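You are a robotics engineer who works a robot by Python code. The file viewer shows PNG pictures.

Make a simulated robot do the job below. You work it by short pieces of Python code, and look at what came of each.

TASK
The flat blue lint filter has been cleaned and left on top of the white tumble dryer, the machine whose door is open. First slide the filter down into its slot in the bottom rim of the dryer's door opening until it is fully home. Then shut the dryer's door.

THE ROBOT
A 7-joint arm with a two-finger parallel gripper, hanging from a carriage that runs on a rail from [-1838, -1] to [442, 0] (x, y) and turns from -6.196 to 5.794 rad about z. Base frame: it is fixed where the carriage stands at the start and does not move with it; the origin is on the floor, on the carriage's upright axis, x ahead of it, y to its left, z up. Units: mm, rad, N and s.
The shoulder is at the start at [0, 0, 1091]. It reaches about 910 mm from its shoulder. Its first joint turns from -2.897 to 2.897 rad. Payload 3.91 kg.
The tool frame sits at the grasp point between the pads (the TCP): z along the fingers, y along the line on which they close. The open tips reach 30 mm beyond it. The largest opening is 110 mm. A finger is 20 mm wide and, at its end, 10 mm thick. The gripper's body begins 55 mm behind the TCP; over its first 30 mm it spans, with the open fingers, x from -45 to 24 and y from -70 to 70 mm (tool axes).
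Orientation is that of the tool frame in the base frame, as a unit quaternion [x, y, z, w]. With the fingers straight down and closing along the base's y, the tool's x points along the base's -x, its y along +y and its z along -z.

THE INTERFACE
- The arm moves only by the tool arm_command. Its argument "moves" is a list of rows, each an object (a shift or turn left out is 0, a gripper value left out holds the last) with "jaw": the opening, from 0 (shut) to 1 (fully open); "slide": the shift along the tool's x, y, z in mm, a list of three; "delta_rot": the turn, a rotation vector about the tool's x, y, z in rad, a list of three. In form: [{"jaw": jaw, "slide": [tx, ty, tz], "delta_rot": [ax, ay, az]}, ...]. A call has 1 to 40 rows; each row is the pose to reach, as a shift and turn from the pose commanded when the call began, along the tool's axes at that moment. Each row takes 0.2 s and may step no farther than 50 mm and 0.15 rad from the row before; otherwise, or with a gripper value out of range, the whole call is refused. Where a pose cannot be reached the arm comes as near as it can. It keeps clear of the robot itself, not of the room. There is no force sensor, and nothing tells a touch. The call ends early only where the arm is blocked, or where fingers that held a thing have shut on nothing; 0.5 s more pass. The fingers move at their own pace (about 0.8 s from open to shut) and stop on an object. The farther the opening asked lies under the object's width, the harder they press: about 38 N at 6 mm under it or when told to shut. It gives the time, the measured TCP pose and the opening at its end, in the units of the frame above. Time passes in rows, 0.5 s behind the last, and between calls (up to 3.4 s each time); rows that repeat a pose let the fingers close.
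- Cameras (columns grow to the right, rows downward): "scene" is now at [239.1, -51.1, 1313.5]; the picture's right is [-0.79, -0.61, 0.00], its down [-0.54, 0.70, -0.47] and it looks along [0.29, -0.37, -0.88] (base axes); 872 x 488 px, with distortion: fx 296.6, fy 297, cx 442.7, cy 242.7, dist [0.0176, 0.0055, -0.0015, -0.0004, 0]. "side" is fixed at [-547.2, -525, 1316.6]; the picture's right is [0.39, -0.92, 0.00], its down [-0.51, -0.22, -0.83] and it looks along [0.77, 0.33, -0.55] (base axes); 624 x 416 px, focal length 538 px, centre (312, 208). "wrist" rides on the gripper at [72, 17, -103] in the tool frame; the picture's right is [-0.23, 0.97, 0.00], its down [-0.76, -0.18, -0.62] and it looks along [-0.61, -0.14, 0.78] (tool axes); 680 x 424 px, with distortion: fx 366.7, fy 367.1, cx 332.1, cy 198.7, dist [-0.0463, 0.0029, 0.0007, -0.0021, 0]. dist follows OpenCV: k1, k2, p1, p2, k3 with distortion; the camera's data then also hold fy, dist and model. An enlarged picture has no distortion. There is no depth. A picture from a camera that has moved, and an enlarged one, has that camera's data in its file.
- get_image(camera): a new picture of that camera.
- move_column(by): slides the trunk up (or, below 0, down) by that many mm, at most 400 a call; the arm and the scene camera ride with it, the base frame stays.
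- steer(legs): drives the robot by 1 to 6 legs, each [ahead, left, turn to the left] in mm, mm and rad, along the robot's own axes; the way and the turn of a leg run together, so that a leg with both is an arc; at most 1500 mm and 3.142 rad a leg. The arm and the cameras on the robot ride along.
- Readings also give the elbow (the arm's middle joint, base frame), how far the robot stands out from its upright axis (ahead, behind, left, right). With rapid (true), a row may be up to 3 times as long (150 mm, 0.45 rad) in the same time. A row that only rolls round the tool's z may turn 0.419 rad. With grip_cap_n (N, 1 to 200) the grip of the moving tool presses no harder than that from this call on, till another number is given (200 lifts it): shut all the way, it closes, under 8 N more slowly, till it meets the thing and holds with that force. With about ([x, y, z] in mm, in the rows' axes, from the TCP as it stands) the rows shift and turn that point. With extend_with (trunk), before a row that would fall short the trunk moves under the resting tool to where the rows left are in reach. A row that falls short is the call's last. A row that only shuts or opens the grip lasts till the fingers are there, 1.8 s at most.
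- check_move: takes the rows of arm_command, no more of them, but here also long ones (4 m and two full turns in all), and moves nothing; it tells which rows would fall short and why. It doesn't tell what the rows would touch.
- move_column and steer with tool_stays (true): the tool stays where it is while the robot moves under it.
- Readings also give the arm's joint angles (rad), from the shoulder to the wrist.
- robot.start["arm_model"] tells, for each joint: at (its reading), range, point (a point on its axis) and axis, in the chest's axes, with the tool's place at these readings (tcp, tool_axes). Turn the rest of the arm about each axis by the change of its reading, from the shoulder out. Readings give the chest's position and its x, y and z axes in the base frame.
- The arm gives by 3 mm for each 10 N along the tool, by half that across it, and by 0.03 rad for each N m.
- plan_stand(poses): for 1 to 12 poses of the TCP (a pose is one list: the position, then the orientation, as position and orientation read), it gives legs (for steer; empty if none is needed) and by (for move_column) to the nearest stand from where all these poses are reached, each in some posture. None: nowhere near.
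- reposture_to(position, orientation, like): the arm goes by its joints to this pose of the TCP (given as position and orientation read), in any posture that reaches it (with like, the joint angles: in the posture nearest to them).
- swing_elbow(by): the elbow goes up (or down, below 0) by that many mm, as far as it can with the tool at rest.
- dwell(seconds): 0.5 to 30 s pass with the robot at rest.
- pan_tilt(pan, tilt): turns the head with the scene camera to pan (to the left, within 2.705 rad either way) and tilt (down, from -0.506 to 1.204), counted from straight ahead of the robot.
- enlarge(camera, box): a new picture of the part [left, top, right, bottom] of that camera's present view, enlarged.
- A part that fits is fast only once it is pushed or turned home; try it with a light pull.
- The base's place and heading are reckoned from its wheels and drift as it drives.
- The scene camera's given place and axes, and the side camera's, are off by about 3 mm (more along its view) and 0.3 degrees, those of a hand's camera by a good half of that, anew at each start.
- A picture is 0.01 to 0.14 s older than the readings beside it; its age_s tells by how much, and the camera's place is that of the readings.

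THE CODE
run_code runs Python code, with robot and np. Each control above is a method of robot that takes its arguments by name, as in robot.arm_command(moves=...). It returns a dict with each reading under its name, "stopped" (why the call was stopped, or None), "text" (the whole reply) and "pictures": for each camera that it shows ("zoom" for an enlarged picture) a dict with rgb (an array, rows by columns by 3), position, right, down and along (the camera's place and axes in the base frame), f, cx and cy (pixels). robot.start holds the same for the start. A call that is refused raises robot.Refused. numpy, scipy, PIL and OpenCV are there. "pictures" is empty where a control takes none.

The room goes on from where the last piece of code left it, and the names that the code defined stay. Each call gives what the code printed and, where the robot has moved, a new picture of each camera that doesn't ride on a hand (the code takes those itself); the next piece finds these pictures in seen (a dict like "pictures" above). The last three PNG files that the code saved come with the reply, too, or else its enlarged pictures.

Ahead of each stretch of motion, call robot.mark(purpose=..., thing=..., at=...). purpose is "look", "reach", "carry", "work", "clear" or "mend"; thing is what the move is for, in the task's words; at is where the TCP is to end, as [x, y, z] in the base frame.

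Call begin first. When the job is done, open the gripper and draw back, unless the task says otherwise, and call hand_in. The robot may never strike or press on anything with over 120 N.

Request:
begin()

```text
The code runs in /workdir/runs/start0.
time: 0.0
position: [127.6, -447.7, 1127.9]
orientation: [0.0, 1.0, 0.0, 0.0]
opening: 110.1
joint angles: [0.469, 1.766, 1.096, 1.679, -1.84, -2.011, -2.255]
elbow: [290.6, -186.1, 1176.5]
trunk travel left (down, up): [-13.0, 567.0]
robot x, y, heading: [1.8, 1.1, -0.004]
stands out: [365.0, 95.0, 95.0, 517.0]
chest position: [0.9, -0.1, 1092.1]
chest axes: [[1.0, 0.0, 0.0], [0.0, 1.0, 0.0], [0.0, 0.0, 1.0]]
head pan, tilt: [-0.918, 1.08]
at 0 s; pictures: scene, side
```

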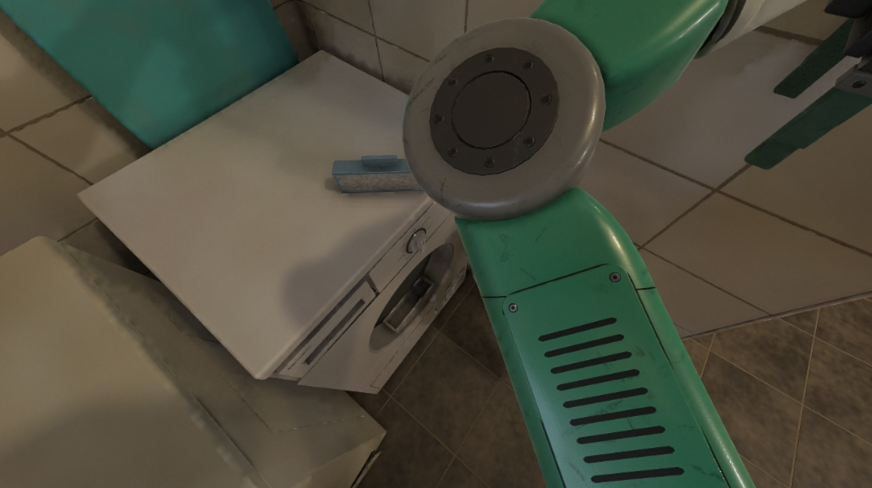

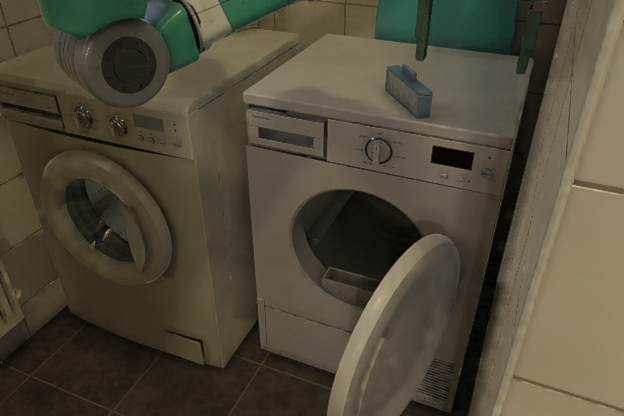

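```python
from PIL import Image
import json
s=robot.start
print(s.keys())
print(s['arm_model'])
for k,v in s['pictures'].items():
    print(k,{a:b for a,b in v.items() if a!='rgb'})
z1=robot.enlarge(camera='side',box=[360,45,460,135])
z2=robot.enlarge(camera='side',box=[280,170,480,330])
w=robot.get_image(camera='wrist')
print(z1['pictures'].keys(), z1['text'])
Image.fromarray(z1['pictures']['zoom']['rgb']).save('a.png')
Image.fromarray(z2['pictures']['zoom']['rgb']).save('b.png')
Image.fromarray(w['pictures']['wrist']['rgb']).save('c.png')
print({a:b for a,b in z1['pictures']['zoom'].items() if a!='rgb'})
print({a:b for a,b in w['pictures']['wrist'].items() if a!='rgb'})
```

```text
dict_keys(['stopped', 'text', 'time', 'position', 'orientation', 'opening', 'joint angles', 'elbow', 'trunk travel left (down, up)', 'robot x, y, heading', 'stands out', 'chest position', 'chest axes', 'head pan, tilt', 'pictures', 'arm_model'])
{'at': [0.4688, 1.76558, 1.09589, 1.67848, -1.83975, -2.0101, -2.25479], 'range': [[-2.86234, 2.86234], [-1.15192, 2.16421], [-2.56563, 2.56563], [0.03491, 2.56563], [-2.86234, 2.86234], [-2.00713, 2.00713], [-3.00197, 3.00197]], 'point': [[0.0, 0.0, 102.8], [0.0, 0.0, 0.0], [93.4, -47.3, 20.7], [293.2, -185.9, 85.7], [260.9, -282.8, 141.6], [126.9, -447.0, 241.2], [126.9, -447.0, 171.2]], 'axis': [[0.0, 0.0, -1.0], [-0.4518, -0.8921, 0.0], [0.8752, -0.4433, 0.1936], [-0.053, -0.4857, -0.8725], [-0.572, -0.7014, 0.4252], [-0.775, 0.6319, -0.0001], [0.0001, 0.0, -1.0]], 'slides': [False, False, False, False, False, False, False], 'tcp': [126.9, -447.0, 36.2], 'tool_axes': [[-1.0, 0.0, -0.0001], [0.0, 1.0, 0.0], [0.0001, 0.0, -1.0]]}
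scene {'position': array([ 239.1,  -51.1, 1313.5]), 'right': array([-0.7946, -0.6072,  0.    ]), 'down': array([-0.5357,  0.701 , -0.4707]), 'along': array([ 0.2858, -0.374 , -0.8823]), 'f': 296.6, 'cx': 442.7, 'cy': 242.7, 'fy': 297.0, 'dist': array([ 0.0176,  0.0055, -0.0015, -0.0004,  0.    ]), 'model': 'radial', 'age_s': 0.024}
wrist {'position': array([  54.5, -431.7, 1230.5]), 'right': array([2.276e-01, 9.737e-01, 5.000e-04]), 'down': array([ 0.7621, -0.1785,  0.6223]), 'along': array([ 0.6061, -0.1413, -0.7828]), 'f': 366.7, 'cx': 332.1, 'cy': 198.7, 'fy': 367.1, 'dist': array([-0.0463,  0.0029,  0.0007, -0.0021,  0.    ]), 'model': 'radial', 'age_s': 0.022}
side {'position': array([-547.2, -525. , 1316.6]), 'right': array([ 0.3948, -0.9188,  0.    ]), 'down': array([-0.5062, -0.2175, -0.8346]), 'along': array([ 0.7668,  0.3295, -0.5509]), 'f': 537.9, 'cx': 312.0, 'cy': 208.0, 'age_s': 0.061}
dict_keys(['zoom']) 4.62 times; it has an f, cx and cy of its own
{'position': array([-547.2, -525. , 1316.6]), 'right': array([ 0.3948, -0.9188,  0.    ]), 'down': array([-0.5062, -0.2175, -0.8346]), 'along': array([ 0.7668,  0.3295, -0.5509]), 'f': 2486.3, 'cx': -141.0, 'cy': 753.4, 'age_s': 0.061}
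{'position': array([  54.5, -431.7, 1230.5]), 'right': array([2.276e-01, 9.737e-01, 5.000e-04]), 'down': array([ 0.7621, -0.1785,  0.6223]), 'along': array([ 0.6061, -0.1413, -0.7828]), 'f': 366.7, 'cx': 332.1, 'cy': 198.7, 'fy': 367.1, 'dist': array([-0.0463,  0.0029,  0.0007, -0.0021,  0.    ]), 'model': 'radial', 'age_s': 0.022}
at 0 s; pictures: a.png, b.png, c.png
```

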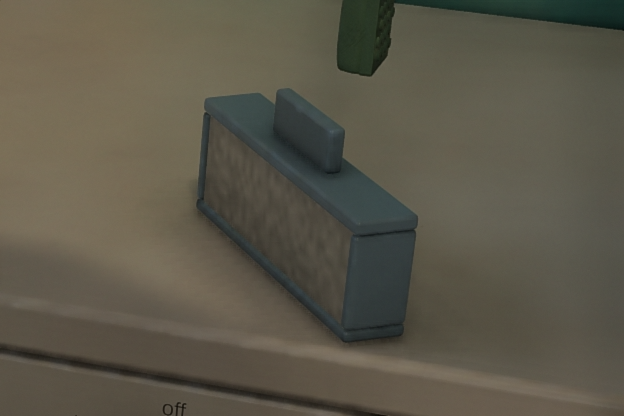

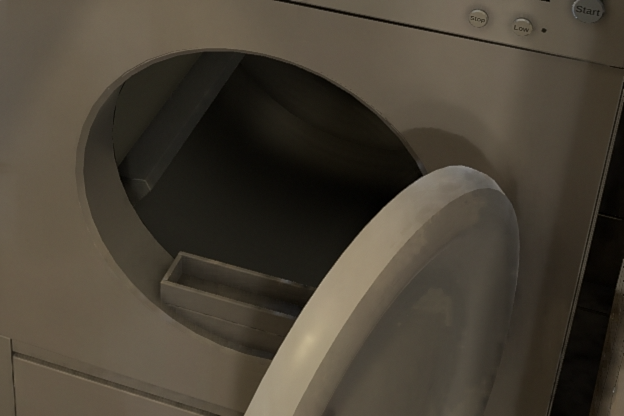

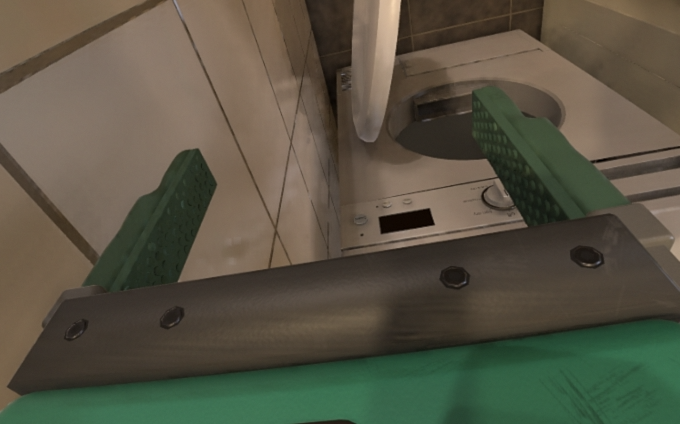

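```python
import cv2
from scipy.spatial.transform import Rotation as Rot
def ray(p,u,v):
    if 'dist' in p:
        K=np.array([[p['f'],0,p['cx']],[0,p.get('fy',p['f']),p['cy']],[0,0,1]])
        x,y=cv2.undistortPoints(np.array([[[u,v]]],float),K,np.array(p['dist']))[0,0]
    else:
        x,y=(u-p['cx'])/p['f'],(v-p['cy'])/p['f']
    d=np.array(p['right'])*x+np.array(p['down'])*y+np.array(p['along'])
    return np.array(p['position'],float),d/np.linalg.norm(d)
def proj(p,P):
    P=np.atleast_2d(np.array(P,float))-p['position']
    c=np.stack([P@p['right'],P@p['down'],P@p['along']],1)
    if 'dist' in p:
        K=np.array([[p['f'],0,p['cx']],[0,p.get('fy',p['f']),p['cy']],[0,0,1]])
        return cv2.projectPoints(c,np.zeros(3),np.zeros(3),K,np.array(p['dist']))[0][:,0]
    return np.stack([p['f']*c[:,0]/c[:,2]+p['cx'],p['f']*c[:,1]/c[:,2]+p['cy']],1)
def tri(*obs):
    A=np.zeros((3,3));b=np.zeros(3);rs=[]
    for p,u,v in obs:
        o,d=ray(p,u,v);M=np.eye(3)-np.outer(d,d);A+=M;b+=M@o;rs.append((o,M))
    X=np.linalg.solve(A,b)
    return X.round(1),[round(float(np.linalg.norm(M@(X-o))),1) for o,M in rs]
def onplane(p,u,v,ax=2,val=0):
    o,d=ray(p,u,v);return (o+d*(val-o[ax])/d[ax]).round(1)
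def zoom(cam,box,name=None,gain=1.0):
    p=robot.enlarge(camera=cam,box=box)['pictures']['zoom']
    if name: Image.fromarray(np.clip(p['rgb']*gain,0,255).astype(np.uint8)).save(name)
    return p
sideF=z1['pictures']['zoom']; sideO=z2['pictures']['zoom']; wr0=w['pictures']['wrist']
sc0=s['pictures']['scene']; sd0=s['pictures']['side']
scF=zoom('scene',[305,135,450,216],'a.png',1.6)
scS=zoom('scene',[330,240,510,360],'b.png',2.2)
wrS=zoom('wrist',[380,60,560,170],'c.png',2.0)
print(scF['rgb'].shape,scS['rgb'].shape,wrS['rgb'].shape)
```

```text
(487, 872, 3) (487, 872, 3) (423, 680, 3)
at 0 s; pictures: a.png, b.png, c.png
```

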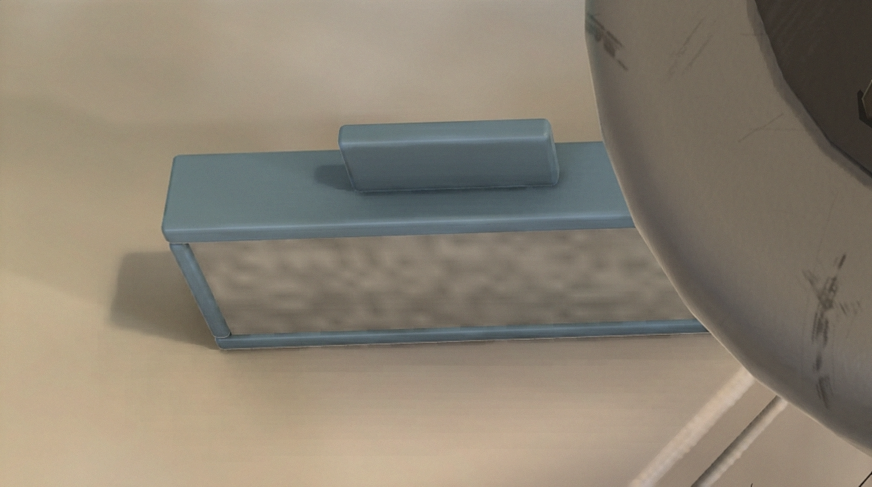

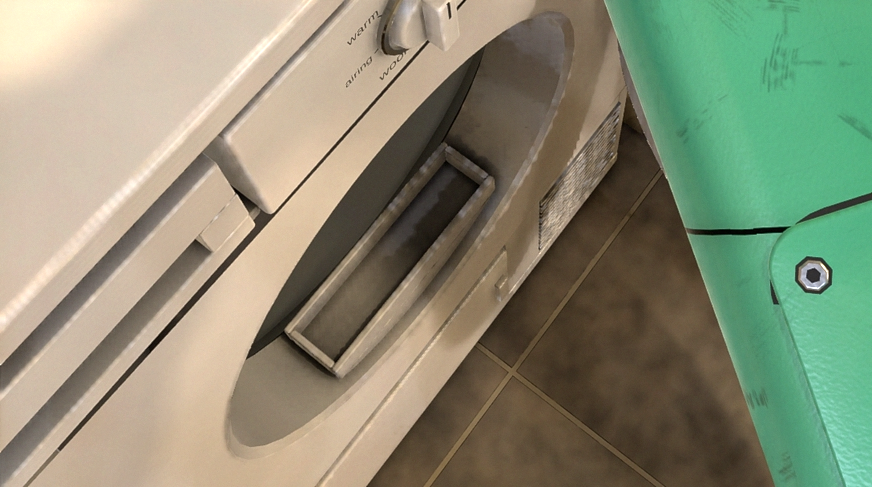

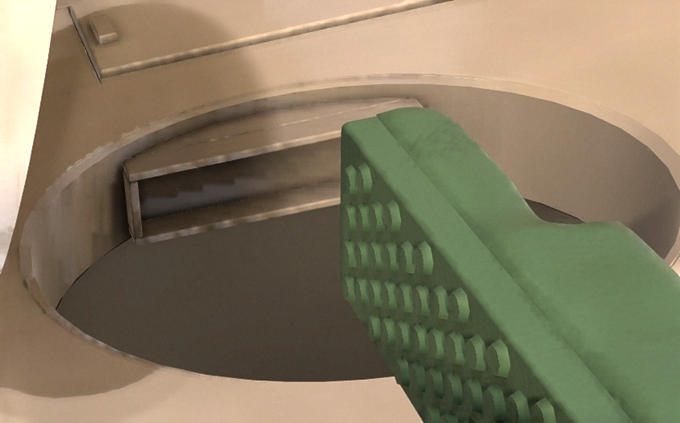

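```python
scS2=zoom('scene',[355,268,485,340],'a.png',2.4)
sdS2=zoom('side',[305,250,405,317],'b.png',2.6)
wrS2=zoom('wrist',[400,72,510,140],'c.png',2.2)
# filter
print('far end, left/top front corner',tri((sideF,205,100),(scF,164,229)))
print('far end, top back corner',tri((sideF,260,93),(scF,175,156)))
print('far end bottom',tri((sideF,198,208),(scF,220,349)))
print('tab far top',tri((sideF,283,90),(scF,341,133)))
print('tab near top',tri((sideF,337,128),(scF,549,127)))
print('tab near base',tri((sideF,328,173),(scF,556,186)))
# dryer top corners
print('top FL',tri((sd0,243,93),(sc0,256,378)))
print('top BL',tri((sd0,327,34),(sc0,78,193)))
print('top BR',tri((sd0,534,57),(sc0,322,51)))
```

```text
far end, left/top front corner (array([ 602.5, -212.6,  916.6]), [1.0, 1.0])
far end, top back corner (array([ 621.2, -234.3,  916.7]), [1.6, 1.6])
far end bottom (array([ 603.1, -212.6,  861.2]), [1.7, 1.7])
tab far top (array([ 569.7, -258.3,  937.6]), [0.9, 0.9])
tab near top (array([ 523.8, -295. ,  939.1]), [1.2, 1.2])
tab near base (array([ 523.1, -293. ,  918.1]), [1.6, 1.6])
top FL (array([462.4,  80.7, 860.3]), [0.8, 0.8])
top BL (array([971.2,  78.9, 863.3]), [0.4, 0.4])
top BR (array([ 983.6, -506.4,  859.5]), [5.2, 5.2])
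at 0 s; pictures: a.png, b.png, c.png
```

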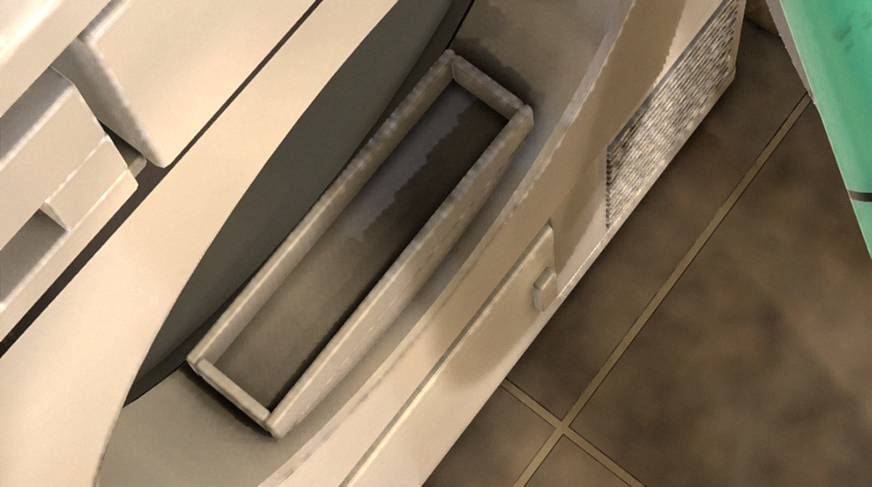

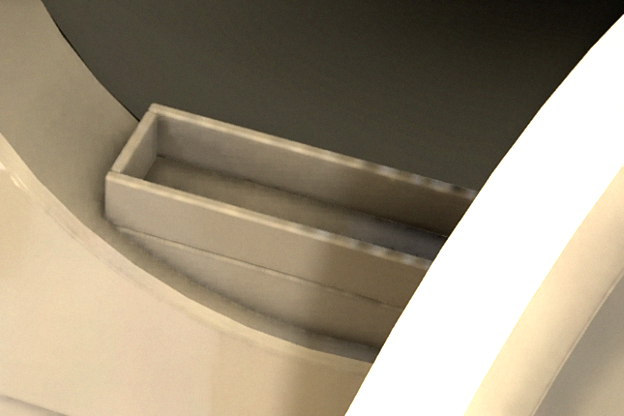

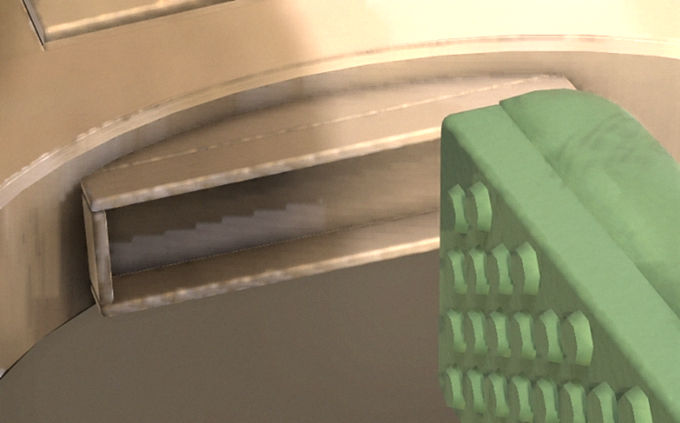

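```python
print('LF',tri((scS2,272,431),(sdS2,106,175)))
print('LB',tri((scS2,187,360),(sdS2,153,103)))
print('RF',tri((scS2,532,108),(wrS2,91,203)))
print('RB',tri((scS2,450,49),(wrS2,103,316)))
print('floor LB',onplane(sdS2,158,155,0,520))
for z in (410,420,430):
    print(z,[onplane(scS2,*q,2,z) for q in [(272,431),(187,360),(532,108),(450,49)]])
print('filter near end',[onplane(sideF,*q,2,917) for q in [(205,100),(260,93),(354,225),(417,217)]])
print('filter bottom',[onplane(sideF,*q,2,861) for q in [(198,208),(345,342),(402,334)]])
sdD=zoom('side',[280,200,580,416],'a.png',1.8)
wrD=zoom('wrist',[290,0,590,187],'b.png',1.6)
sdA=zoom('side',[230,20,624,283],'c.png',1.6)
```

```text
LF (array([ 472.1, -114.3,  365.8]), [1.3, 1.3])
LB (array([ 526.2, -114.5,  364.7]), [1.3, 1.3])
RF (array([ 476.6, -314.1,  359. ]), [1.9, 1.9])
RB (array([ 529.8, -313.7,  359.2]), [2.0, 2.0])
floor LB [ 520.  -121.2  342.2]
410 [array([ 460.5, -110.2,  410. ]), array([ 511.8, -110.4,  410. ]), array([ 462.3, -299.1,  410. ]), array([ 512.6, -298.7,  410. ])]
420 [array([ 458.1, -109.6,  420. ]), array([ 508.7, -109.7,  420. ]), array([ 459.8, -296.3,  420. ]), array([ 509.6, -295.9,  420. ])]
430 [array([ 455.6, -108.9,  430. ]), array([ 505.7, -109.1,  430. ]), array([ 457.3, -293.6,  430. ]), array([ 506.6, -293.2,  430. ])]
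filter near end [array([ 603.5, -213.1,  917. ]), array([ 624. , -234.8,  917. ]), array([ 472.3, -318.7,  917. ]), array([ 492.2, -341.6,  917. ])]
filter bottom [array([ 606.8, -212.9,  861. ]), array([ 476.7, -319.8,  861. ]), array([ 495.3, -341.1,  861. ])]
at 0 s; pictures: a.png, b.png, c.png
```

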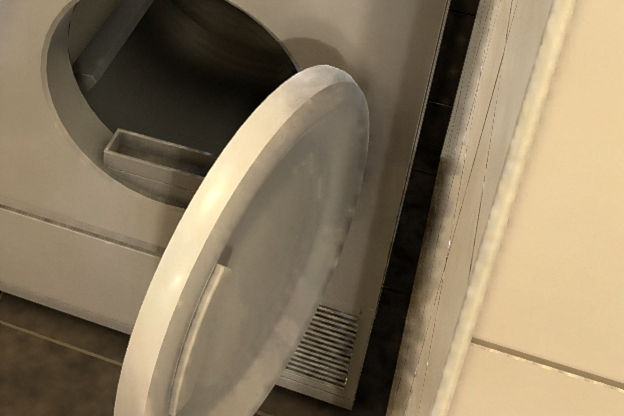

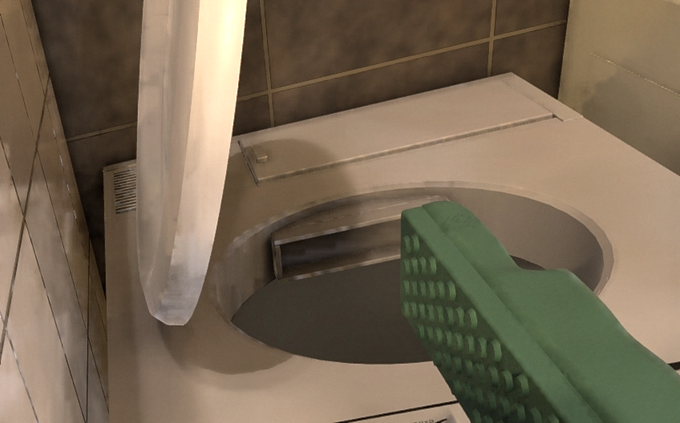

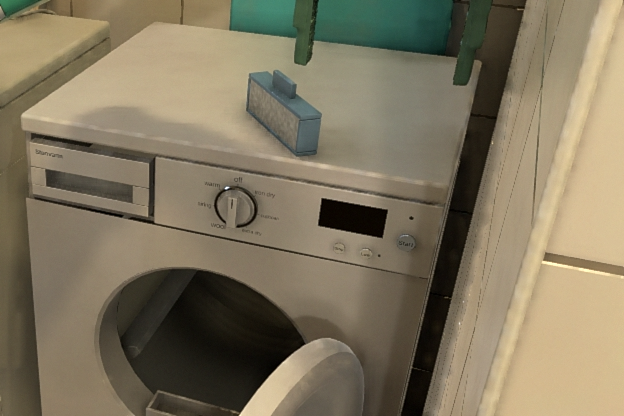

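```python
from scipy.optimize import least_squares
print('wall floor',onplane(sc0,685,337),onplane(sc0,870,298),onplane(wrD,100,290),onplane(wrD,55,100),onplane(wrD,25,5))
print('dryer bottom FR',tri((wrD,104,167),(sdD,353,408)), tri((wrD,104,167),(scS,617,160)))
print('dryer bottom FL',tri((wrD,512,72),(sd0,261,349),(sc0,377,393)))
# opening front edge pts
pts=[(sideO,q) for q in [(77,160),(85,115),(110,80),(150,57),(210,48),(270,57),(330,80),(380,115),(415,155),(85,215),(110,270),(160,317),(220,347),(265,358)]]
pts+=[(scS,q) for q in [(225,432),(243,458),(300,441),(560,12),(577,45),(565,110),(530,190),(450,305),(380,380),(240,362),(300,250),(400,128),(480,48)]]
pts+=[(wrS,q) for q in [(19,245),(50,185),(130,135),(250,93),(400,73),(520,85),(620,128),(678,185),(60,322),(160,365),(300,381)]]
def res(x):
    r=[]
    for p,q in pts:
        o,d=ray(p,*q);P=o+d*(x[0]-o[0])/d[0]
        th=np.linspace(0,2*np.pi,1440)
        C=np.stack([np.full_like(th,x[0]),x[1]+x[3]*np.cos(th),x[2]+x[3]*np.sin(th)],1)-o
        r.append(np.linalg.norm(np.cross(C,d),axis=1).min())
    return np.array(r)
f=least_squares(res,[465,-214,480,180],diff_step=1e-3);print(f.x,res(f.x).round(1))
sdD2=zoom('side',[380,220,480,287],'a.png',1.8)
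wrD2=zoom('wrist',[310,70,430,145],'b.png',1.4)
sdD3=zoom('side',[300,310,460,416],'c.png',1.8)
```

```text
wall floor [-427.  -870.9    0. ] [ -982.4 -1518.2     0. ] [ 672.5 -564.9    0. ] [ 357.8 -560.6    0. ] [ 229.2 -568.9    0. ]
dryer bottom FR (array([ 461.5, -511. ,   24.8]), [0.5, 0.5]) (array([ 462.3, -510.1,   17.5]), [1.7, 1.7])
dryer bottom FL (array([461.4,  81. ,  18. ]), [3.0, 1.8, 1.8])
[ 456.62662311 -215.47167188  493.10677572  184.18567973] [ 0.6  3.6  3.9  1.6  1.8  3.7  2.9  2.2  1.8  0.4  4.   1.3  3.1  6.
  4.2  3.5  3.1  1.7  1.3  4.2  9.2  9.3  6.9  4.2  3.9  0.6  1.1  2.7
  1.   3.1  2.9  1.9  4.2 10.3  9.9  3.1  2.   1.2]
at 0 s; pictures: a.png, b.png, c.png
```

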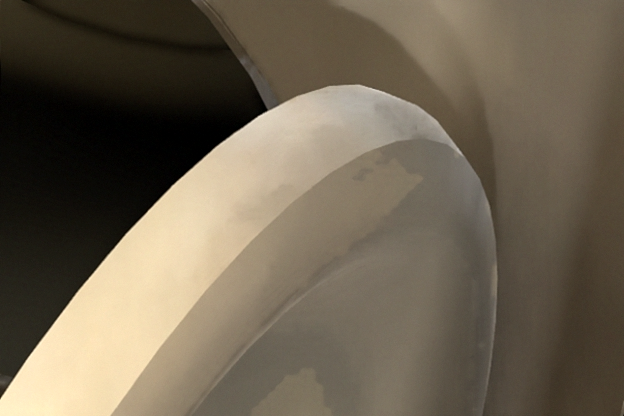

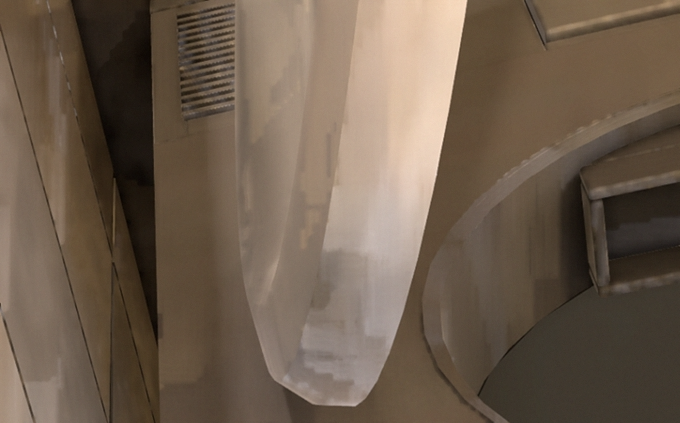

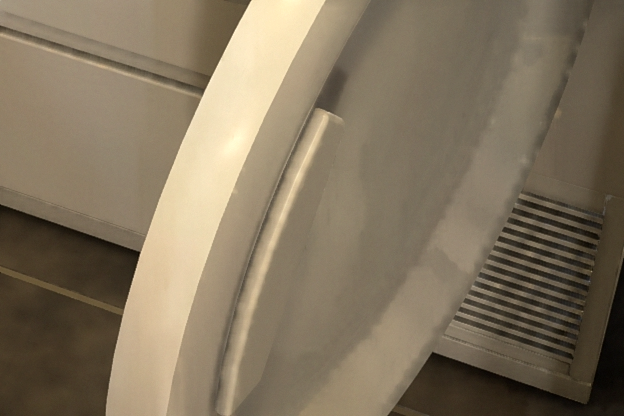

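```python
inner=[(sdD2,q) for q in [(10,385),(80,290),(150,210),(220,142),(280,103),(328,86)]]+[(sdD3,q) for q in [(248,5),(200,95),(150,220),(122,320),(106,410)]]+[(wrD2,q) for q in [(466,5),(450,125),(425,240),(400,330),(378,378),(357,404)]]+[(wrD,q) for q in [(246,5),(240,70)]]
outer=[(sdD2,q) for q in [(112,412),(190,305),(262,222),(330,172),(385,146),(425,139)]]+[(sdD3,q) for q in [(325,3),(270,110),(225,210),(190,320),(170,410)]]+[(wrD2,q) for q in [(355,5),(345,115),(330,220),(315,290),(296,370)]]+[(wrD,q) for q in [(196,5),(188,100)]]
def circ(c,yaw,R,off=0,n=2880):
    u=np.array([np.cos(yaw),np.sin(yaw),0]);nrm=np.array([np.sin(yaw),-np.cos(yaw),0])
    th=np.linspace(0,2*np.pi,n)
    return np.array(c)+off*nrm+R*(np.outer(np.cos(th),u)+np.outer(np.sin(th),[0,0,1]))
def rd(x):
    r=[]
    for lst,off,R in((inner,0,x[4]),(outer,x[5],x[4]+x[6])):
        C=circ(x[:3],x[3],R,off)
        for p,q in lst:
            o,d=ray(p,*q);r.append(np.linalg.norm(np.cross(C-o,d),axis=1).min())
    r.append((x[2]-493)*0.5); r.append(x[6]*0.2)
    return np.array(r)
f=least_squares(rd,[230,-420,493,0.01,225,30,0.1],diff_step=None,x_scale=[1,1,1,.005,1,1,1]);print(f.x.round(3),rd(f.x).round(1))
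doorfit=f.x
AM=s['arm_model']
q0=np.array(AM['at']);PT=np.array(AM['point']);AX=np.array(AM['axis']);RG=np.array(AM['range'])
def fk(q,allp=False):
    R=np.eye(3);t=np.zeros(3);ps=[];Rs=[]
    for i in range(7):
        ps.append(R@PT[i]+t)
        Ri=Rot.from_rotvec(AX[i]/np.linalg.norm(AX[i])*(q[i]-q0[i])).as_matrix()
        t=t+R@(PT[i]-Ri@PT[i]);R=R@Ri;Rs.append(R)
    P=R@np.array(AM['tcp'])+t;T=R@np.array(AM['tool_axes']).T
    return (P,T,np.array(ps),Rs) if allp else (P,T)
P,T,ps,_=fk(np.zeros(7),True);print(P.round(1),T.round(2),ps.round(1))
print([ (Rs@AX[i]).round(2) for i,Rs in enumerate(_)])
```

```text
[ 2.19985e+02 -3.81955e+02  4.91031e+02 -2.61000e-01  2.34761e+02
  2.65770e+01 -7.49600e+00] [ 0.3  0.4  0.6  0.   0.3  0.8  0.3  1.3  1.   0.4  0.5  0.8  0.4  0.2
  0.2  0.3  0.7  0.8  0.5  0.6  1.   1.7  0.1  1.1  1.5  0.   0.2  0.5
  0.4  0.4  0.7  0.3  0.7  0.4  2.2  2.   2.2 -1.  -1.5]
[ 0.00e+00 -1.00e-01 -9.05e+02] [[-1. -0. -0.]
 [-0.  1. -0.]
 [ 0. -0. -1.]] [[ 0.000e+00  0.000e+00  1.028e+02]
 [ 0.000e+00  0.000e+00  0.000e+00]
 [ 0.000e+00  0.000e+00 -1.067e+02]
 [ 3.760e+01 -0.000e+00 -3.556e+02]
 [-0.000e+00 -0.000e+00 -4.658e+02]
 [ 0.000e+00 -1.000e-01 -7.000e+02]
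 [ 0.000e+00 -1.000e-01 -7.700e+02]]
[array([ 0.,  0., -1.]), array([ 0., -1., -0.]), array([ 0., -0., -1.]), array([ 0., -1.,  0.]), array([-0., -0., -1.]), array([ 0., -1., -0.]), array([-0., -0., -1.])]
at 0 s; pictures: none, as the robot has not moved
```

```python
np.set_printoptions(suppress=True,linewidth=160)
def toolR(az,tilt,top=True):
    h=np.array([np.cos(az),np.sin(az),0]);Z=np.array([0,0,1.])
    z=h*np.sin(tilt)-Z*np.cos(tilt);x=h*np.cos(tilt)+Z*np.sin(tilt)
    if not top:x=-x
    return np.stack([x,np.cross(z,x),z],1)
CH=np.array(s['chest position'])
def ik(P,T,qi,ch=None,w=0.0):
    ch=CH if ch is None else ch
    def r(q):
        p,t=fk(q);return np.concatenate([(p+ch-P)/200,Rot.from_matrix(t@T.T).as_rotvec(),w*(q-qi)])
    f=least_squares(r,np.clip(qi,RG[:,0]+1e-3,RG[:,1]-1e-3),bounds=(RG[:,0],RG[:,1]),max_nfev=60)
    return f.x,np.linalg.norm(f.fun[:6])
azG=np.radians(38.8-90);th=np.radians(45)
G=np.array([547,-276.8,930.]);S=np.array([499,-214,430.])
rng=np.random.default_rng(0)
for top in (True,False):
  for nm,P,az in(('grasp',G,azG),('slot',S,0)):
    T=toolR(az,th,top);Pt=P-20*T[:,2];sol=[]
    for k in range(30):
        q,e=ik(Pt,T,rng.uniform(RG[:,0],RG[:,1]))
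        if e<1e-3 and q[1]>0: sol.append(np.concatenate([q,fk(q,True)[2][3]+CH]))
    sol=np.array(sol);sol=sol[np.lexsort((sol[:,2],np.sign(sol[:,5])))]
    print(top,nm);print(sol.round(2))
```

```text
True grasp
[[   0.31    0.64    0.03    1.89   -0.41   -1.8    -2.83  231.68  -74.86  829.38]
 [   0.01    0.68    0.4     1.89   -0.58   -1.71   -3.    251.25  -17.83  837.38]
 [  -0.39    0.93    0.98    1.89   -0.85   -1.45    2.99  286.81   85.    894.91]
 [  -0.52    1.14    1.23    1.89   -1.     -1.25    2.83  303.58  132.84  955.8 ]
 [  -0.57    1.3     1.37    1.89   -1.08   -1.11    2.74  311.24  154.26 1004.17]
 [  -0.58    1.35    1.41    1.89   -1.1    -1.06    2.71  313.    159.09 1020.55]
 [   1.16    2.02   -1.95    1.89   -2.09    1.16    1.84  162.15 -286.11 1233.75]
 [   1.11    1.     -1.08    1.89   -2.86    1.85    1.02  168.17 -262.24  915.54]
 [   1.11    1.     -1.07    1.89   -2.86    1.85    1.02  168.43 -261.47  914.64]
 [   0.52    0.65   -0.24    1.89    2.85    1.85    0.44  218.17 -114.43  832.11]
 [   0.1     0.66    0.29    1.89    2.62    1.74    0.19  245.13  -35.63  833.33]
 [   0.06    0.67    0.35    1.89    2.59    1.73    0.16  248.21  -26.65  835.19]
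 [  -0.21    0.77    0.7     1.89    2.43    1.6    -0.    268.57   32.43  857.22]
 [  -0.58    1.35    1.41    1.89    2.04    1.06   -0.43  312.98  159.07 1020.42]
 [  -0.58    1.39    1.44    1.89    2.02    1.03   -0.45  314.02  161.85 1032.12]
 [  -0.59    1.62    1.62    1.89    1.93    0.81   -0.57  316.42  167.39 1108.29]
 [  -0.54    1.92    1.86    1.89    1.83    0.51   -0.72  308.82  143.28 1203.88]
 [  -0.47    2.08    2.02    1.89    1.81    0.33   -0.83  299.28  114.45 1252.45]]
True slot
[[   1.17    0.95   -2.33    1.05   -0.71   -0.23   -0.99  132.38 -242.98  864.97]
 [   1.37    0.73   -1.99    1.05    0.35   -0.16   -2.55   78.67 -214.44  816.64]
 [   1.47    0.54   -1.71    1.05    0.79   -0.28    2.93   56.57 -173.31  784.26]
 [   1.22    0.21   -0.88    1.05    0.78   -0.53    2.31   62.16  -83.39  749.78]
 [   0.94    0.17   -0.49    1.05    0.74   -0.58    2.21   69.89  -65.45  747.37]
 [   0.54    0.16    0.03    1.05    0.7    -0.63    2.12   79.44  -48.58  746.62]
 [   0.32    0.16    0.31    1.05    0.67   -0.65    2.07   85.21  -40.07  746.9 ]
 [  -0.27    0.29    1.21    1.05    0.54   -0.76    1.83  121.34   -2.84  755.42]
 [  -0.32    0.34    1.33    1.05    0.5    -0.78    1.78  131.64    4.35  759.3 ]
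 [  -0.34    0.53    1.7     1.05    0.33   -0.86    1.53  178.32   23.67  782.54]
 [  -0.04    0.96    2.34    1.05   -0.13   -0.91    0.9   277.76  -15.79  866.33]
 [   1.08    1.03   -2.47    1.05    2.32    0.31    2.46  158.76 -243.4   882.94]
 [   1.25    0.88   -2.21    1.05    2.66    0.17    1.74  111.35 -237.33  848.4 ]
 [   1.28    0.85   -2.16    1.05    2.83    0.16    1.5   102.56 -233.22  840.73]
 [   1.45    0.58   -1.78    1.05   -2.39    0.25   -0.08   60.04 -183.75  791.03]
 [   1.46    0.55   -1.73    1.05   -2.36    0.27   -0.18   57.47 -176.35  786.15]
 [   1.47    0.39   -1.46    1.05   -2.3     0.39   -0.53   52.02 -135.92  765.28]
 [   0.1     1.06    2.55    1.05    2.86    0.88   -2.45  292.2   -51.08  891.08]
 [   0.1     1.06    2.55    1.05    2.86    0.88   -2.45  292.21  -51.1   891.09]]
False grasp
[[   0.79    0.73   -0.59    1.89   -0.09   -1.88    0.64  199.07 -170.63  848.13]
 [   0.53    0.66   -0.25    1.89   -0.28   -1.85    0.44  217.68 -115.91  832.36]
 [   0.4     0.64   -0.08    1.89   -0.36   -1.82    0.36  226.23  -90.86  829.69]
 [  -0.11    0.72    0.56    1.89   -0.65   -1.66    0.06  260.46    8.86  846.29]
 [  -0.47    1.03    1.11    1.89   -0.93   -1.36   -0.23  295.72  110.45  922.6 ]
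 [  -0.54    1.19    1.27    1.89   -1.02   -1.21   -0.33  306.15  140.01  969.38]
 [  -0.56    1.26    1.33    1.89   -1.06   -1.15   -0.38  309.64  149.77  991.66]
 [  -0.59    1.5     1.52    1.89   -1.17   -0.92   -0.5   316.08  167.12 1068.3 ]
 [   1.08    2.16   -2.12    1.89   -2.01    1.01   -1.22  173.1  -254.89 1274.57]
 [   1.11    2.12   -2.06    1.89   -2.04    1.06   -1.25  169.31 -265.74 1262.22]
 [   1.2     1.93   -1.87    1.89   -2.14    1.24   -1.36  157.15 -300.21 1207.81]
 [   1.21    1.87   -1.82    1.89   -2.17    1.29   -1.39  154.31 -308.15 1189.26]
 [   1.22    1.86   -1.81    1.89   -2.17    1.3    -1.4   153.96 -309.12 1186.68]
 [   1.11    1.     -1.07    1.89   -2.86    1.85   -2.12  168.44 -261.46  914.64]
 [   0.53    0.66   -0.25    1.89    2.86    1.85   -2.7   217.49 -116.45  832.45]
 [   0.51    0.65   -0.23    1.89    2.85    1.85   -2.71  218.6  -113.21  831.94]
 [   0.02    0.68    0.39    1.89    2.57    1.71   -3.    250.72  -19.41  836.98]
 [  -0.59    1.67    1.65    1.89    1.91    0.76    2.55  316.03  165.9  1123.77]
 [  -0.43    2.16    2.11    1.89    1.81    0.25    2.24  293.7    97.71 1272.57]]
False slot
[[   1.3     0.83   -2.13    1.05   -0.2    -0.15    1.35   98.05 -230.61  836.57]
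 [   1.38    0.71   -1.97    1.05    0.41   -0.17    0.5    76.27 -211.66  813.84]
 [   1.47    0.4    -1.48    1.05    0.84   -0.38   -0.51   51.99 -138.11  766.2 ]
 [   1.41    0.3    -1.23    1.05    0.82   -0.46   -0.69   54.85 -109.5   755.96]
 [   1.09    0.19   -0.69    1.05    0.76   -0.56   -0.89   66.07  -73.67  748.28]
 [  -0.25    0.28    1.16    1.05    0.55   -0.75   -1.29  118.12   -5.35  754.31]
 [  -0.27    0.29    1.2     1.05    0.54   -0.76   -1.3   120.73   -3.31  755.2 ]
 [  -0.33    0.58    1.77    1.05    0.29   -0.88   -1.68  190.51   25.45  790.  ]
 [  -0.16    0.84    2.15    1.05    0.02   -0.92   -2.05  253.7     9.48  839.38]
 [   1.26    0.87   -2.2     1.05    2.71    0.17   -1.47  108.67 -236.2   846.11]
 [   1.37    0.74   -2.      1.05   -2.83    0.16   -2.49   80.12 -216.    818.27]
 [   1.42    0.64   -1.87    1.05   -2.5     0.2    -3.     66.56 -197.56  801.29]
 [  -0.19    0.25    1.04    1.05   -2.56    0.73    1.9   110.34  -11.97  751.88]
 [  -0.34    0.38    1.43    1.05   -2.68    0.8     1.72  141.9    10.36  763.65]
 [   0.1     1.06    2.55    1.05    2.86    0.88    0.69  292.21  -51.05  891.08]]
at 0 s; pictures: none, as the robot has not moved
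```

```python
from scipy.spatial.transform import Slerp
from scipy.interpolate import CubicSpline, PchipInterpolator
print('inner',[onplane(scS2,*q,2,364) for q in [(203,359),(271,413),(520,106),(456,63)]])
print('outer',[onplane(scS2,*q,2,364) for q in [(187,360),(272,431),(532,108),(450,49)]])
cmdP=np.array(s['position']);cmdR=Rot.from_quat(s['orientation']).as_matrix()
print('tips',proj(wr0,[cmdP+cmdR@np.array(v) for v in [(10,55,30),(-10,55,30),(10,-55,30),(-10,-55,30)]]).round(1))
def rows_for(poses,jaws=None):
    rows=[]
    for i,(P,T) in enumerate(poses):
        r={'slide':[float(v) for v in cmdR.T@(P-cmdP)],'delta_rot':[float(v) for v in Rot.from_matrix(cmdR.T@T).as_rotvec()]}
        if jaws is not None and jaws[i] is not None:r['jaw']=float(jaws[i])
        rows.append(r)
    return rows
def ease(n):
    t=np.arange(1,n+1)/n;return 0.5*t+0.5*(3*t*t-2*t**3)
def line(P1,T1,n,P0=None,T0=None,e=True):
    P0=cmdP if P0 is None else P0;T0=cmdR if T0 is None else T0
    sl=Slerp([0,1],Rot.from_matrix([T0,T1]));ts=ease(n) if e else np.arange(1,n+1)/n
    return [(P0+(np.array(P1)-P0)*t,sl(min(t,1)).as_matrix()) for t in ts]
def go(poses,jaws=None,**kw):
    global cmdP,cmdR,last
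    last=robot.arm_command(moves=rows_for(poses,jaws),**kw)
    print(last['text'])
    if last['stopped']:
        print('STOPPED',last['stopped']);cmdP=np.array(last['position']);cmdR=Rot.from_quat(last['orientation']).as_matrix()
    else: cmdP,cmdR=np.array(poses[-1][0]),poses[-1][1]
    print('err',(np.array(last['position'])-poses[-1][0]).round(1),Rot.from_matrix(Rot.from_quat(last['orientation']).as_matrix()@poses[-1][1].T).as_rotvec().round(3))
    return last
TG=toolR(azG,th,False);hG=np.array([np.cos(azG),np.sin(azG),0])
PG=np.array([547,-276.8,947.5])-14*hG
pre=PG-65*TG[:,2]
path=line(pre,TG,14)
print(pre,robot.check_move(moves=rows_for(path))['text'])
```

```text
inner [array([ 519.9, -118.4,  364. ]), array([ 477.6, -119.1,  364. ]), array([ 479.1, -308.8,  364. ]), array([ 519.3, -307.2,  364. ])]
outer [array([ 525.6, -113.4,  364. ]), array([ 471.8, -113.3,  364. ]), array([ 473.6, -311.7,  364. ]), array([ 526.6, -311.3,  364. ])]
tips [[470.5  88.9]
 [470.7 134.8]
 [200.5 146.5]
 [220.1 184.2]]
[ 509.42761937 -230.0693831   993.46194078] every row is in reach
at 0 s; pictures: scene, side
```

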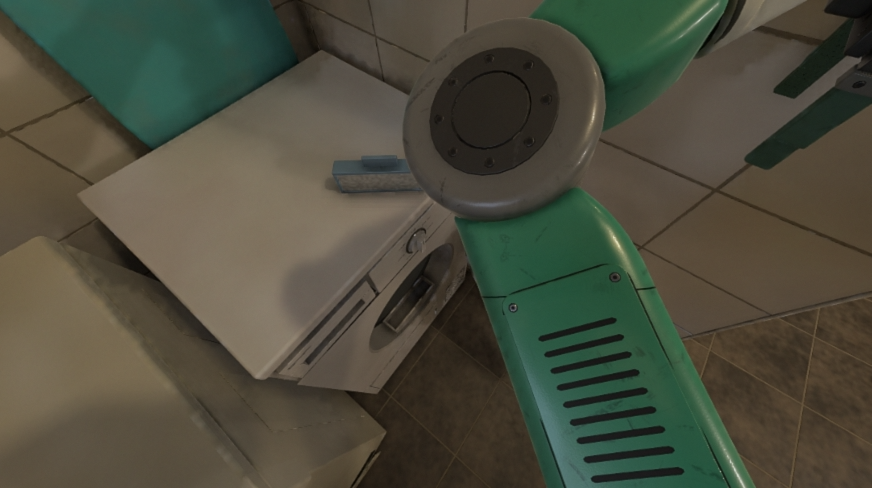

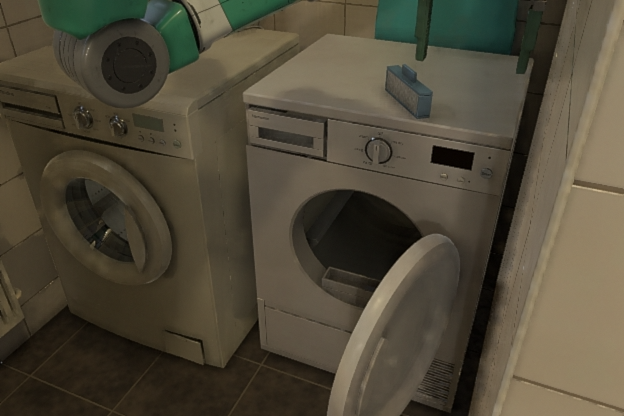

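```python
robot.mark(purpose='reach',thing='blue lint filter',at=[float(v) for v in PG])
go(path,jaws=list(np.linspace(1,0.8,14)))
def img(cam,name=None,gain=1.5):
    p=robot.get_image(camera=cam)['pictures'][cam]
    if name: Image.fromarray(np.clip(p['rgb']*gain,0,255).astype(np.uint8)).save(name)
    return p
wr1=img('wrist','a.png')
sd1=zoom('side',[340,10,490,135],'b.png',1.5)
print(proj(wr1,[[569.7,-258.3,938],[523.8,-295,938],[547,-276.8,917]]))
```

```text
time: 3.4
position: [509.5, -230.2, 992.5]
orientation: [0.403, 0.832, -0.164, 0.344]
opening: 87.6
joint angles: [-0.684, 1.419, 1.339, 2.018, -1.211, -1.126, -0.44]
elbow: [299.5, 195.3, 1044.1]
joints allow a turn about the tool's z of: [3.491, -3.316]
trunk travel left (down, up): [-13.0, 567.0]
robot x, y, heading: [1.8, 1.1, -0.004]
stands out: [568.0, 100.0, 270.0, 284.0]
chest position: [0.9, -0.2, 1092.5]
chest axes: [[1.0, 0.0, 0.0], [0.0, 1.0, -0.0001], [0.0, 0.0001, 1.0]]
head pan, tilt: [-0.918, 1.08]
err [ 0.1 -0.1 -1. ] [ 0.005 -0.001 -0.007]
[[390.55026628  84.51891403]
 [282.21482608 108.98715531]
 [329.00035701  60.46901718]]
at 3 s; pictures: scene, side, a.png, b.png
```

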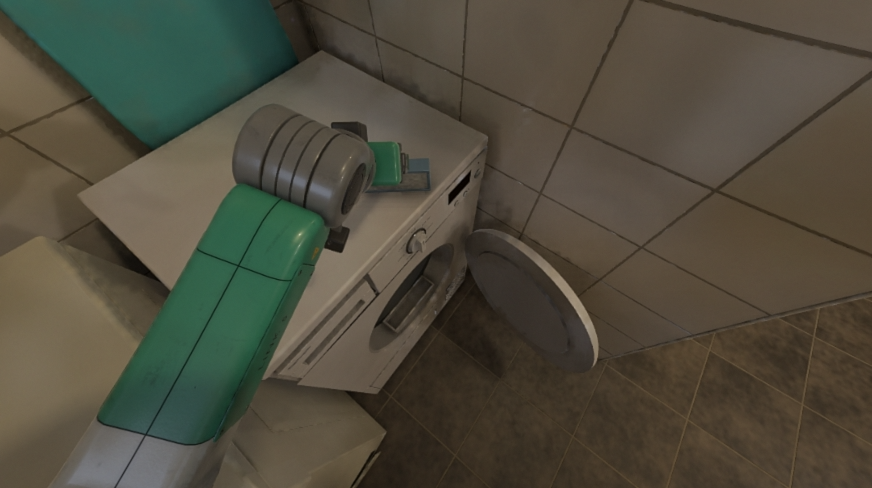

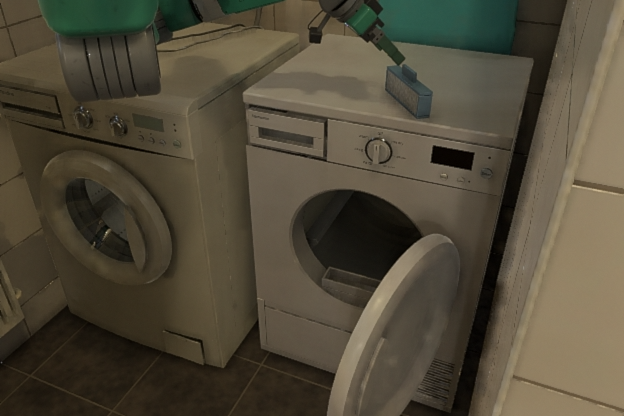

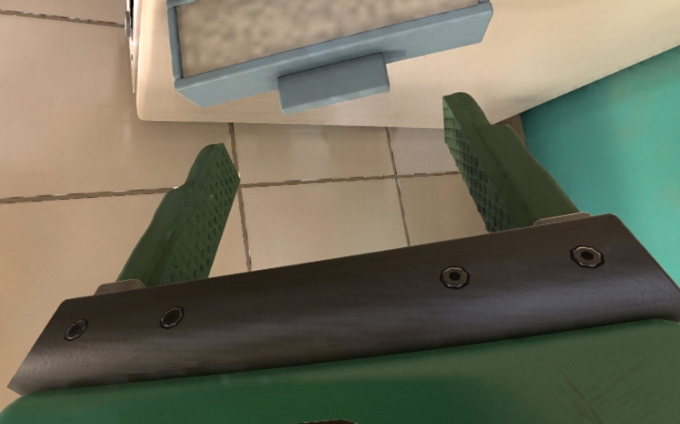

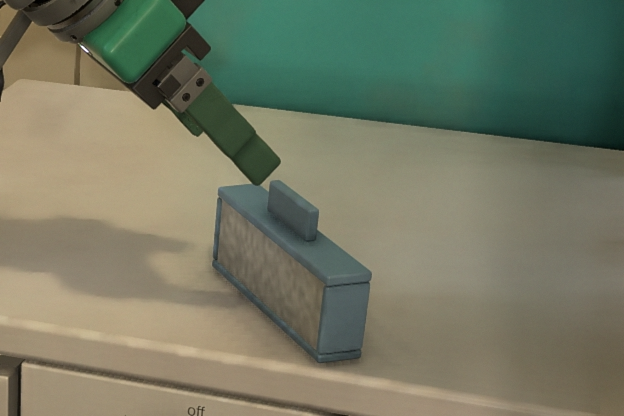

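```python
wrF=zoom('wrist',[155,0,505,150],'a.png',1.5)
scF2=zoom('scene',[375,135,465,205],'b.png',1.6)
scD=zoom('scene',[420,210,660,385],'c.png',2.0)
print(wrF['rgb'].shape,scF2['rgb'].shape,scD['rgb'].shape)
Pm=np.array(last['position']);Rm=Rot.from_quat(last['orientation']).as_matrix()
print('tips in side',proj(sd1,[Pm+Rm@np.array(v) for v in [(10,-54,30),(-10,-54,30),(10,-44,30),(-10,-44,30)]]).round(1))
```

```text
(423, 680, 3) (487, 872, 3) (487, 872, 3)
tips in side [[262.6 189.9]
 [287.2 164.5]
 [256.  184.5]
 [280.4 159.2]]
at 3 s; pictures: a.png, b.png, c.png
```

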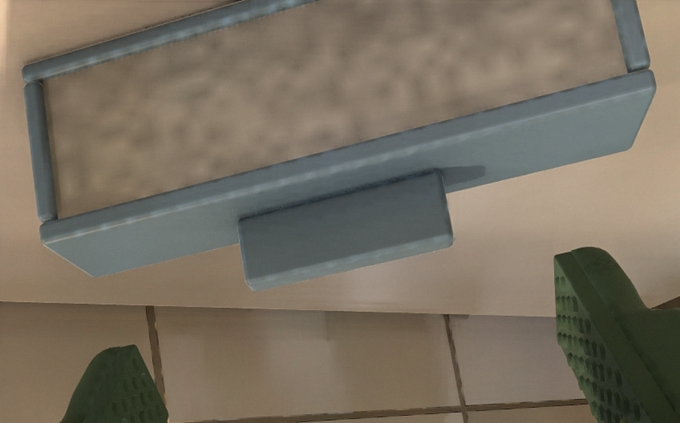

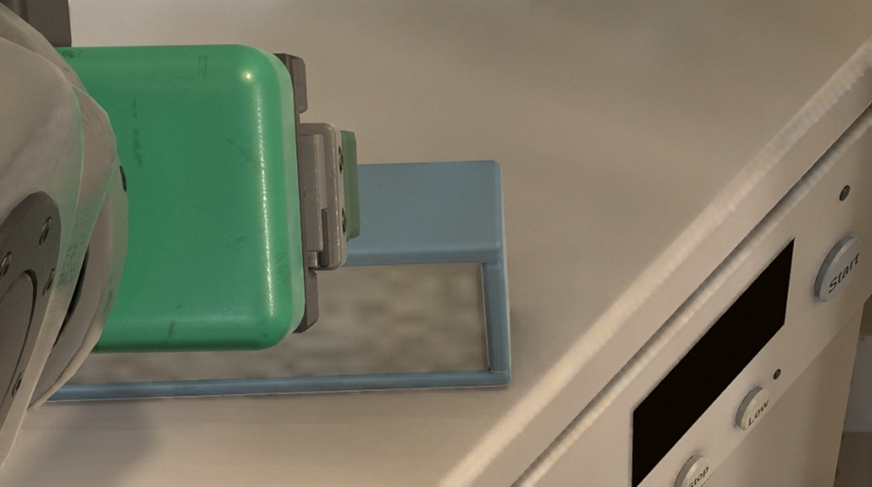

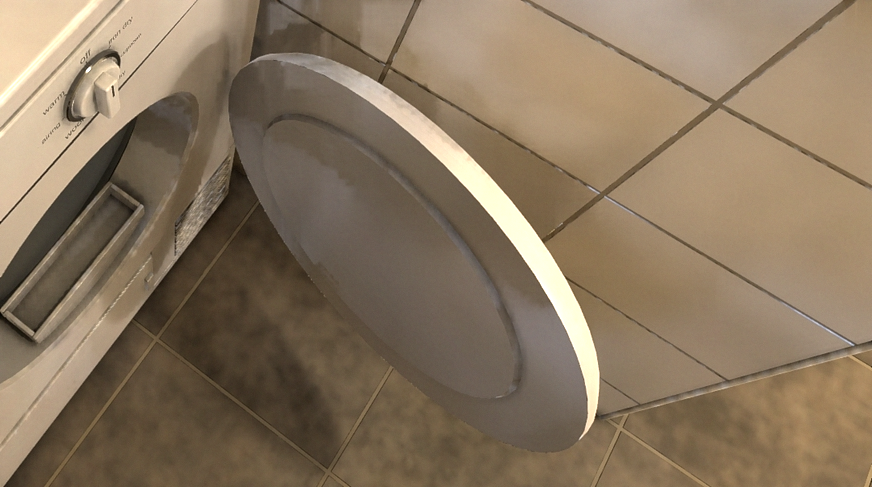

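```python
c={}
c['farF']=[(sideF,205,100),(scF,163,230),(wrF,657,86)]
c['farB']=[(sideF,260,93),(scF,174,155),(wrF,632,148)]
c['nearF']=[(sideF,354,225),(scF2,505,250),(wrF,41,241)]
c['nearB']=[(sideF,417,217),(scF2,499,160),(wrF,93,277)]
c['nearFbot']=[(sideF,345,342),(scF2,510,385),(wrF,21,67)]
for k,v in c.items():print(k,tri(*v),tri(*v[1:]),tri(v[0],v[2]))
for z in (915,917):print([onplane(wrF,*q,2,z) for q in [(657,86),(632,148),(41,241),(93,277),(239,218),(442,169)]])
```

```text
farF (array([ 601.7, -212.8,  917.8]), [0.8, 2.0, 1.5]) (array([ 594.2, -208.6,  924.1]), [0.5, 0.5]) (array([ 602.3, -213.7,  918.1]), [0.7, 0.7])
farB (array([ 620.4, -234.6,  918.1]), [1.1, 2.3, 1.5]) (array([ 612.9, -229.9,  923.7]), [0.5, 0.5]) (array([ 621. , -235.7,  918.5]), [0.5, 0.5])
nearF (array([ 472.6, -318.8,  917.1]), [0.2, 1.5, 1.7]) (array([ 472.6, -318.8,  917.3]), [1.6, 1.6]) (array([ 473.6, -318.9,  917.4]), [0.9, 0.9])
nearB (array([ 491.3, -341.4,  917.5]), [0.4, 1.1, 1.0]) (array([ 490.6, -339.6,  918.8]), [0.8, 0.8]) (array([ 491.6, -341.9,  917.8]), [0.5, 0.5])
nearFbot (array([ 473.6, -320. ,  862.2]), [0.4, 1.7, 1.4]) (array([ 473. , -318.6,  863.5]), [1.5, 1.5]) (array([ 474.1, -320.7,  862.6]), [0.5, 0.5])
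[array([ 608.8, -217.5,  915. ]), array([ 628.6, -240.5,  915. ]), array([ 474.9, -325.6,  915. ]), array([ 493.4, -349.3,  915. ]), array([ 527.5, -302.1,  915. ]), array([ 575.3, -264.1,  915. ])]
[array([ 605.4, -215.6,  917. ]), array([ 624.8, -238.1,  917. ]), array([ 474.3, -321.6,  917. ]), array([ 492.4, -344.8,  917. ]), array([ 525.8, -298.5,  917. ]), array([ 572.7, -261.3,  917. ])]
at 3 s; pictures: none, as the robot has not moved
```

```python
azG=np.radians(39.5-90);TG=toolR(azG,th,False);hG=np.array([np.cos(azG),np.sin(azG),0])
FC=np.array([546.5,-276.9,917.6])
PG=FC+[0,0,31]-14*hG
go(line(PG,TG,5))
wr2=img('wrist','a.png')
sd2=zoom('side',[360,40,460,123],'b.png',1.5)
```

```text
time: 4.8
position: [536.6, -264.8, 948.3]
orientation: [0.393, 0.835, -0.163, 0.348]
opening: 87.6
joint angles: [-0.581, 1.375, 1.417, 1.895, -1.103, -1.054, -0.461]
elbow: [312.8, 160.6, 1023.2]
joints allow a turn about the tool's z of: [3.665, -4.712]
trunk travel left (down, up): [-13.0, 567.0]
robot x, y, heading: [1.8, 1.1, -0.004]
stands out: [596.0, 98.0, 233.0, 321.0]
chest position: [-0.9, 0.3, 1091.3]
chest axes: [[1.0, 0.0, 0.0], [0.0, 1.0, 0.0001], [0.0, -0.0001, 1.0]]
head pan, tilt: [-0.918, 1.08]
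err [-1.   1.3 -0.3] [-0.002 -0.003  0.002]
at 5 s; pictures: scene, side, a.png, b.png
```

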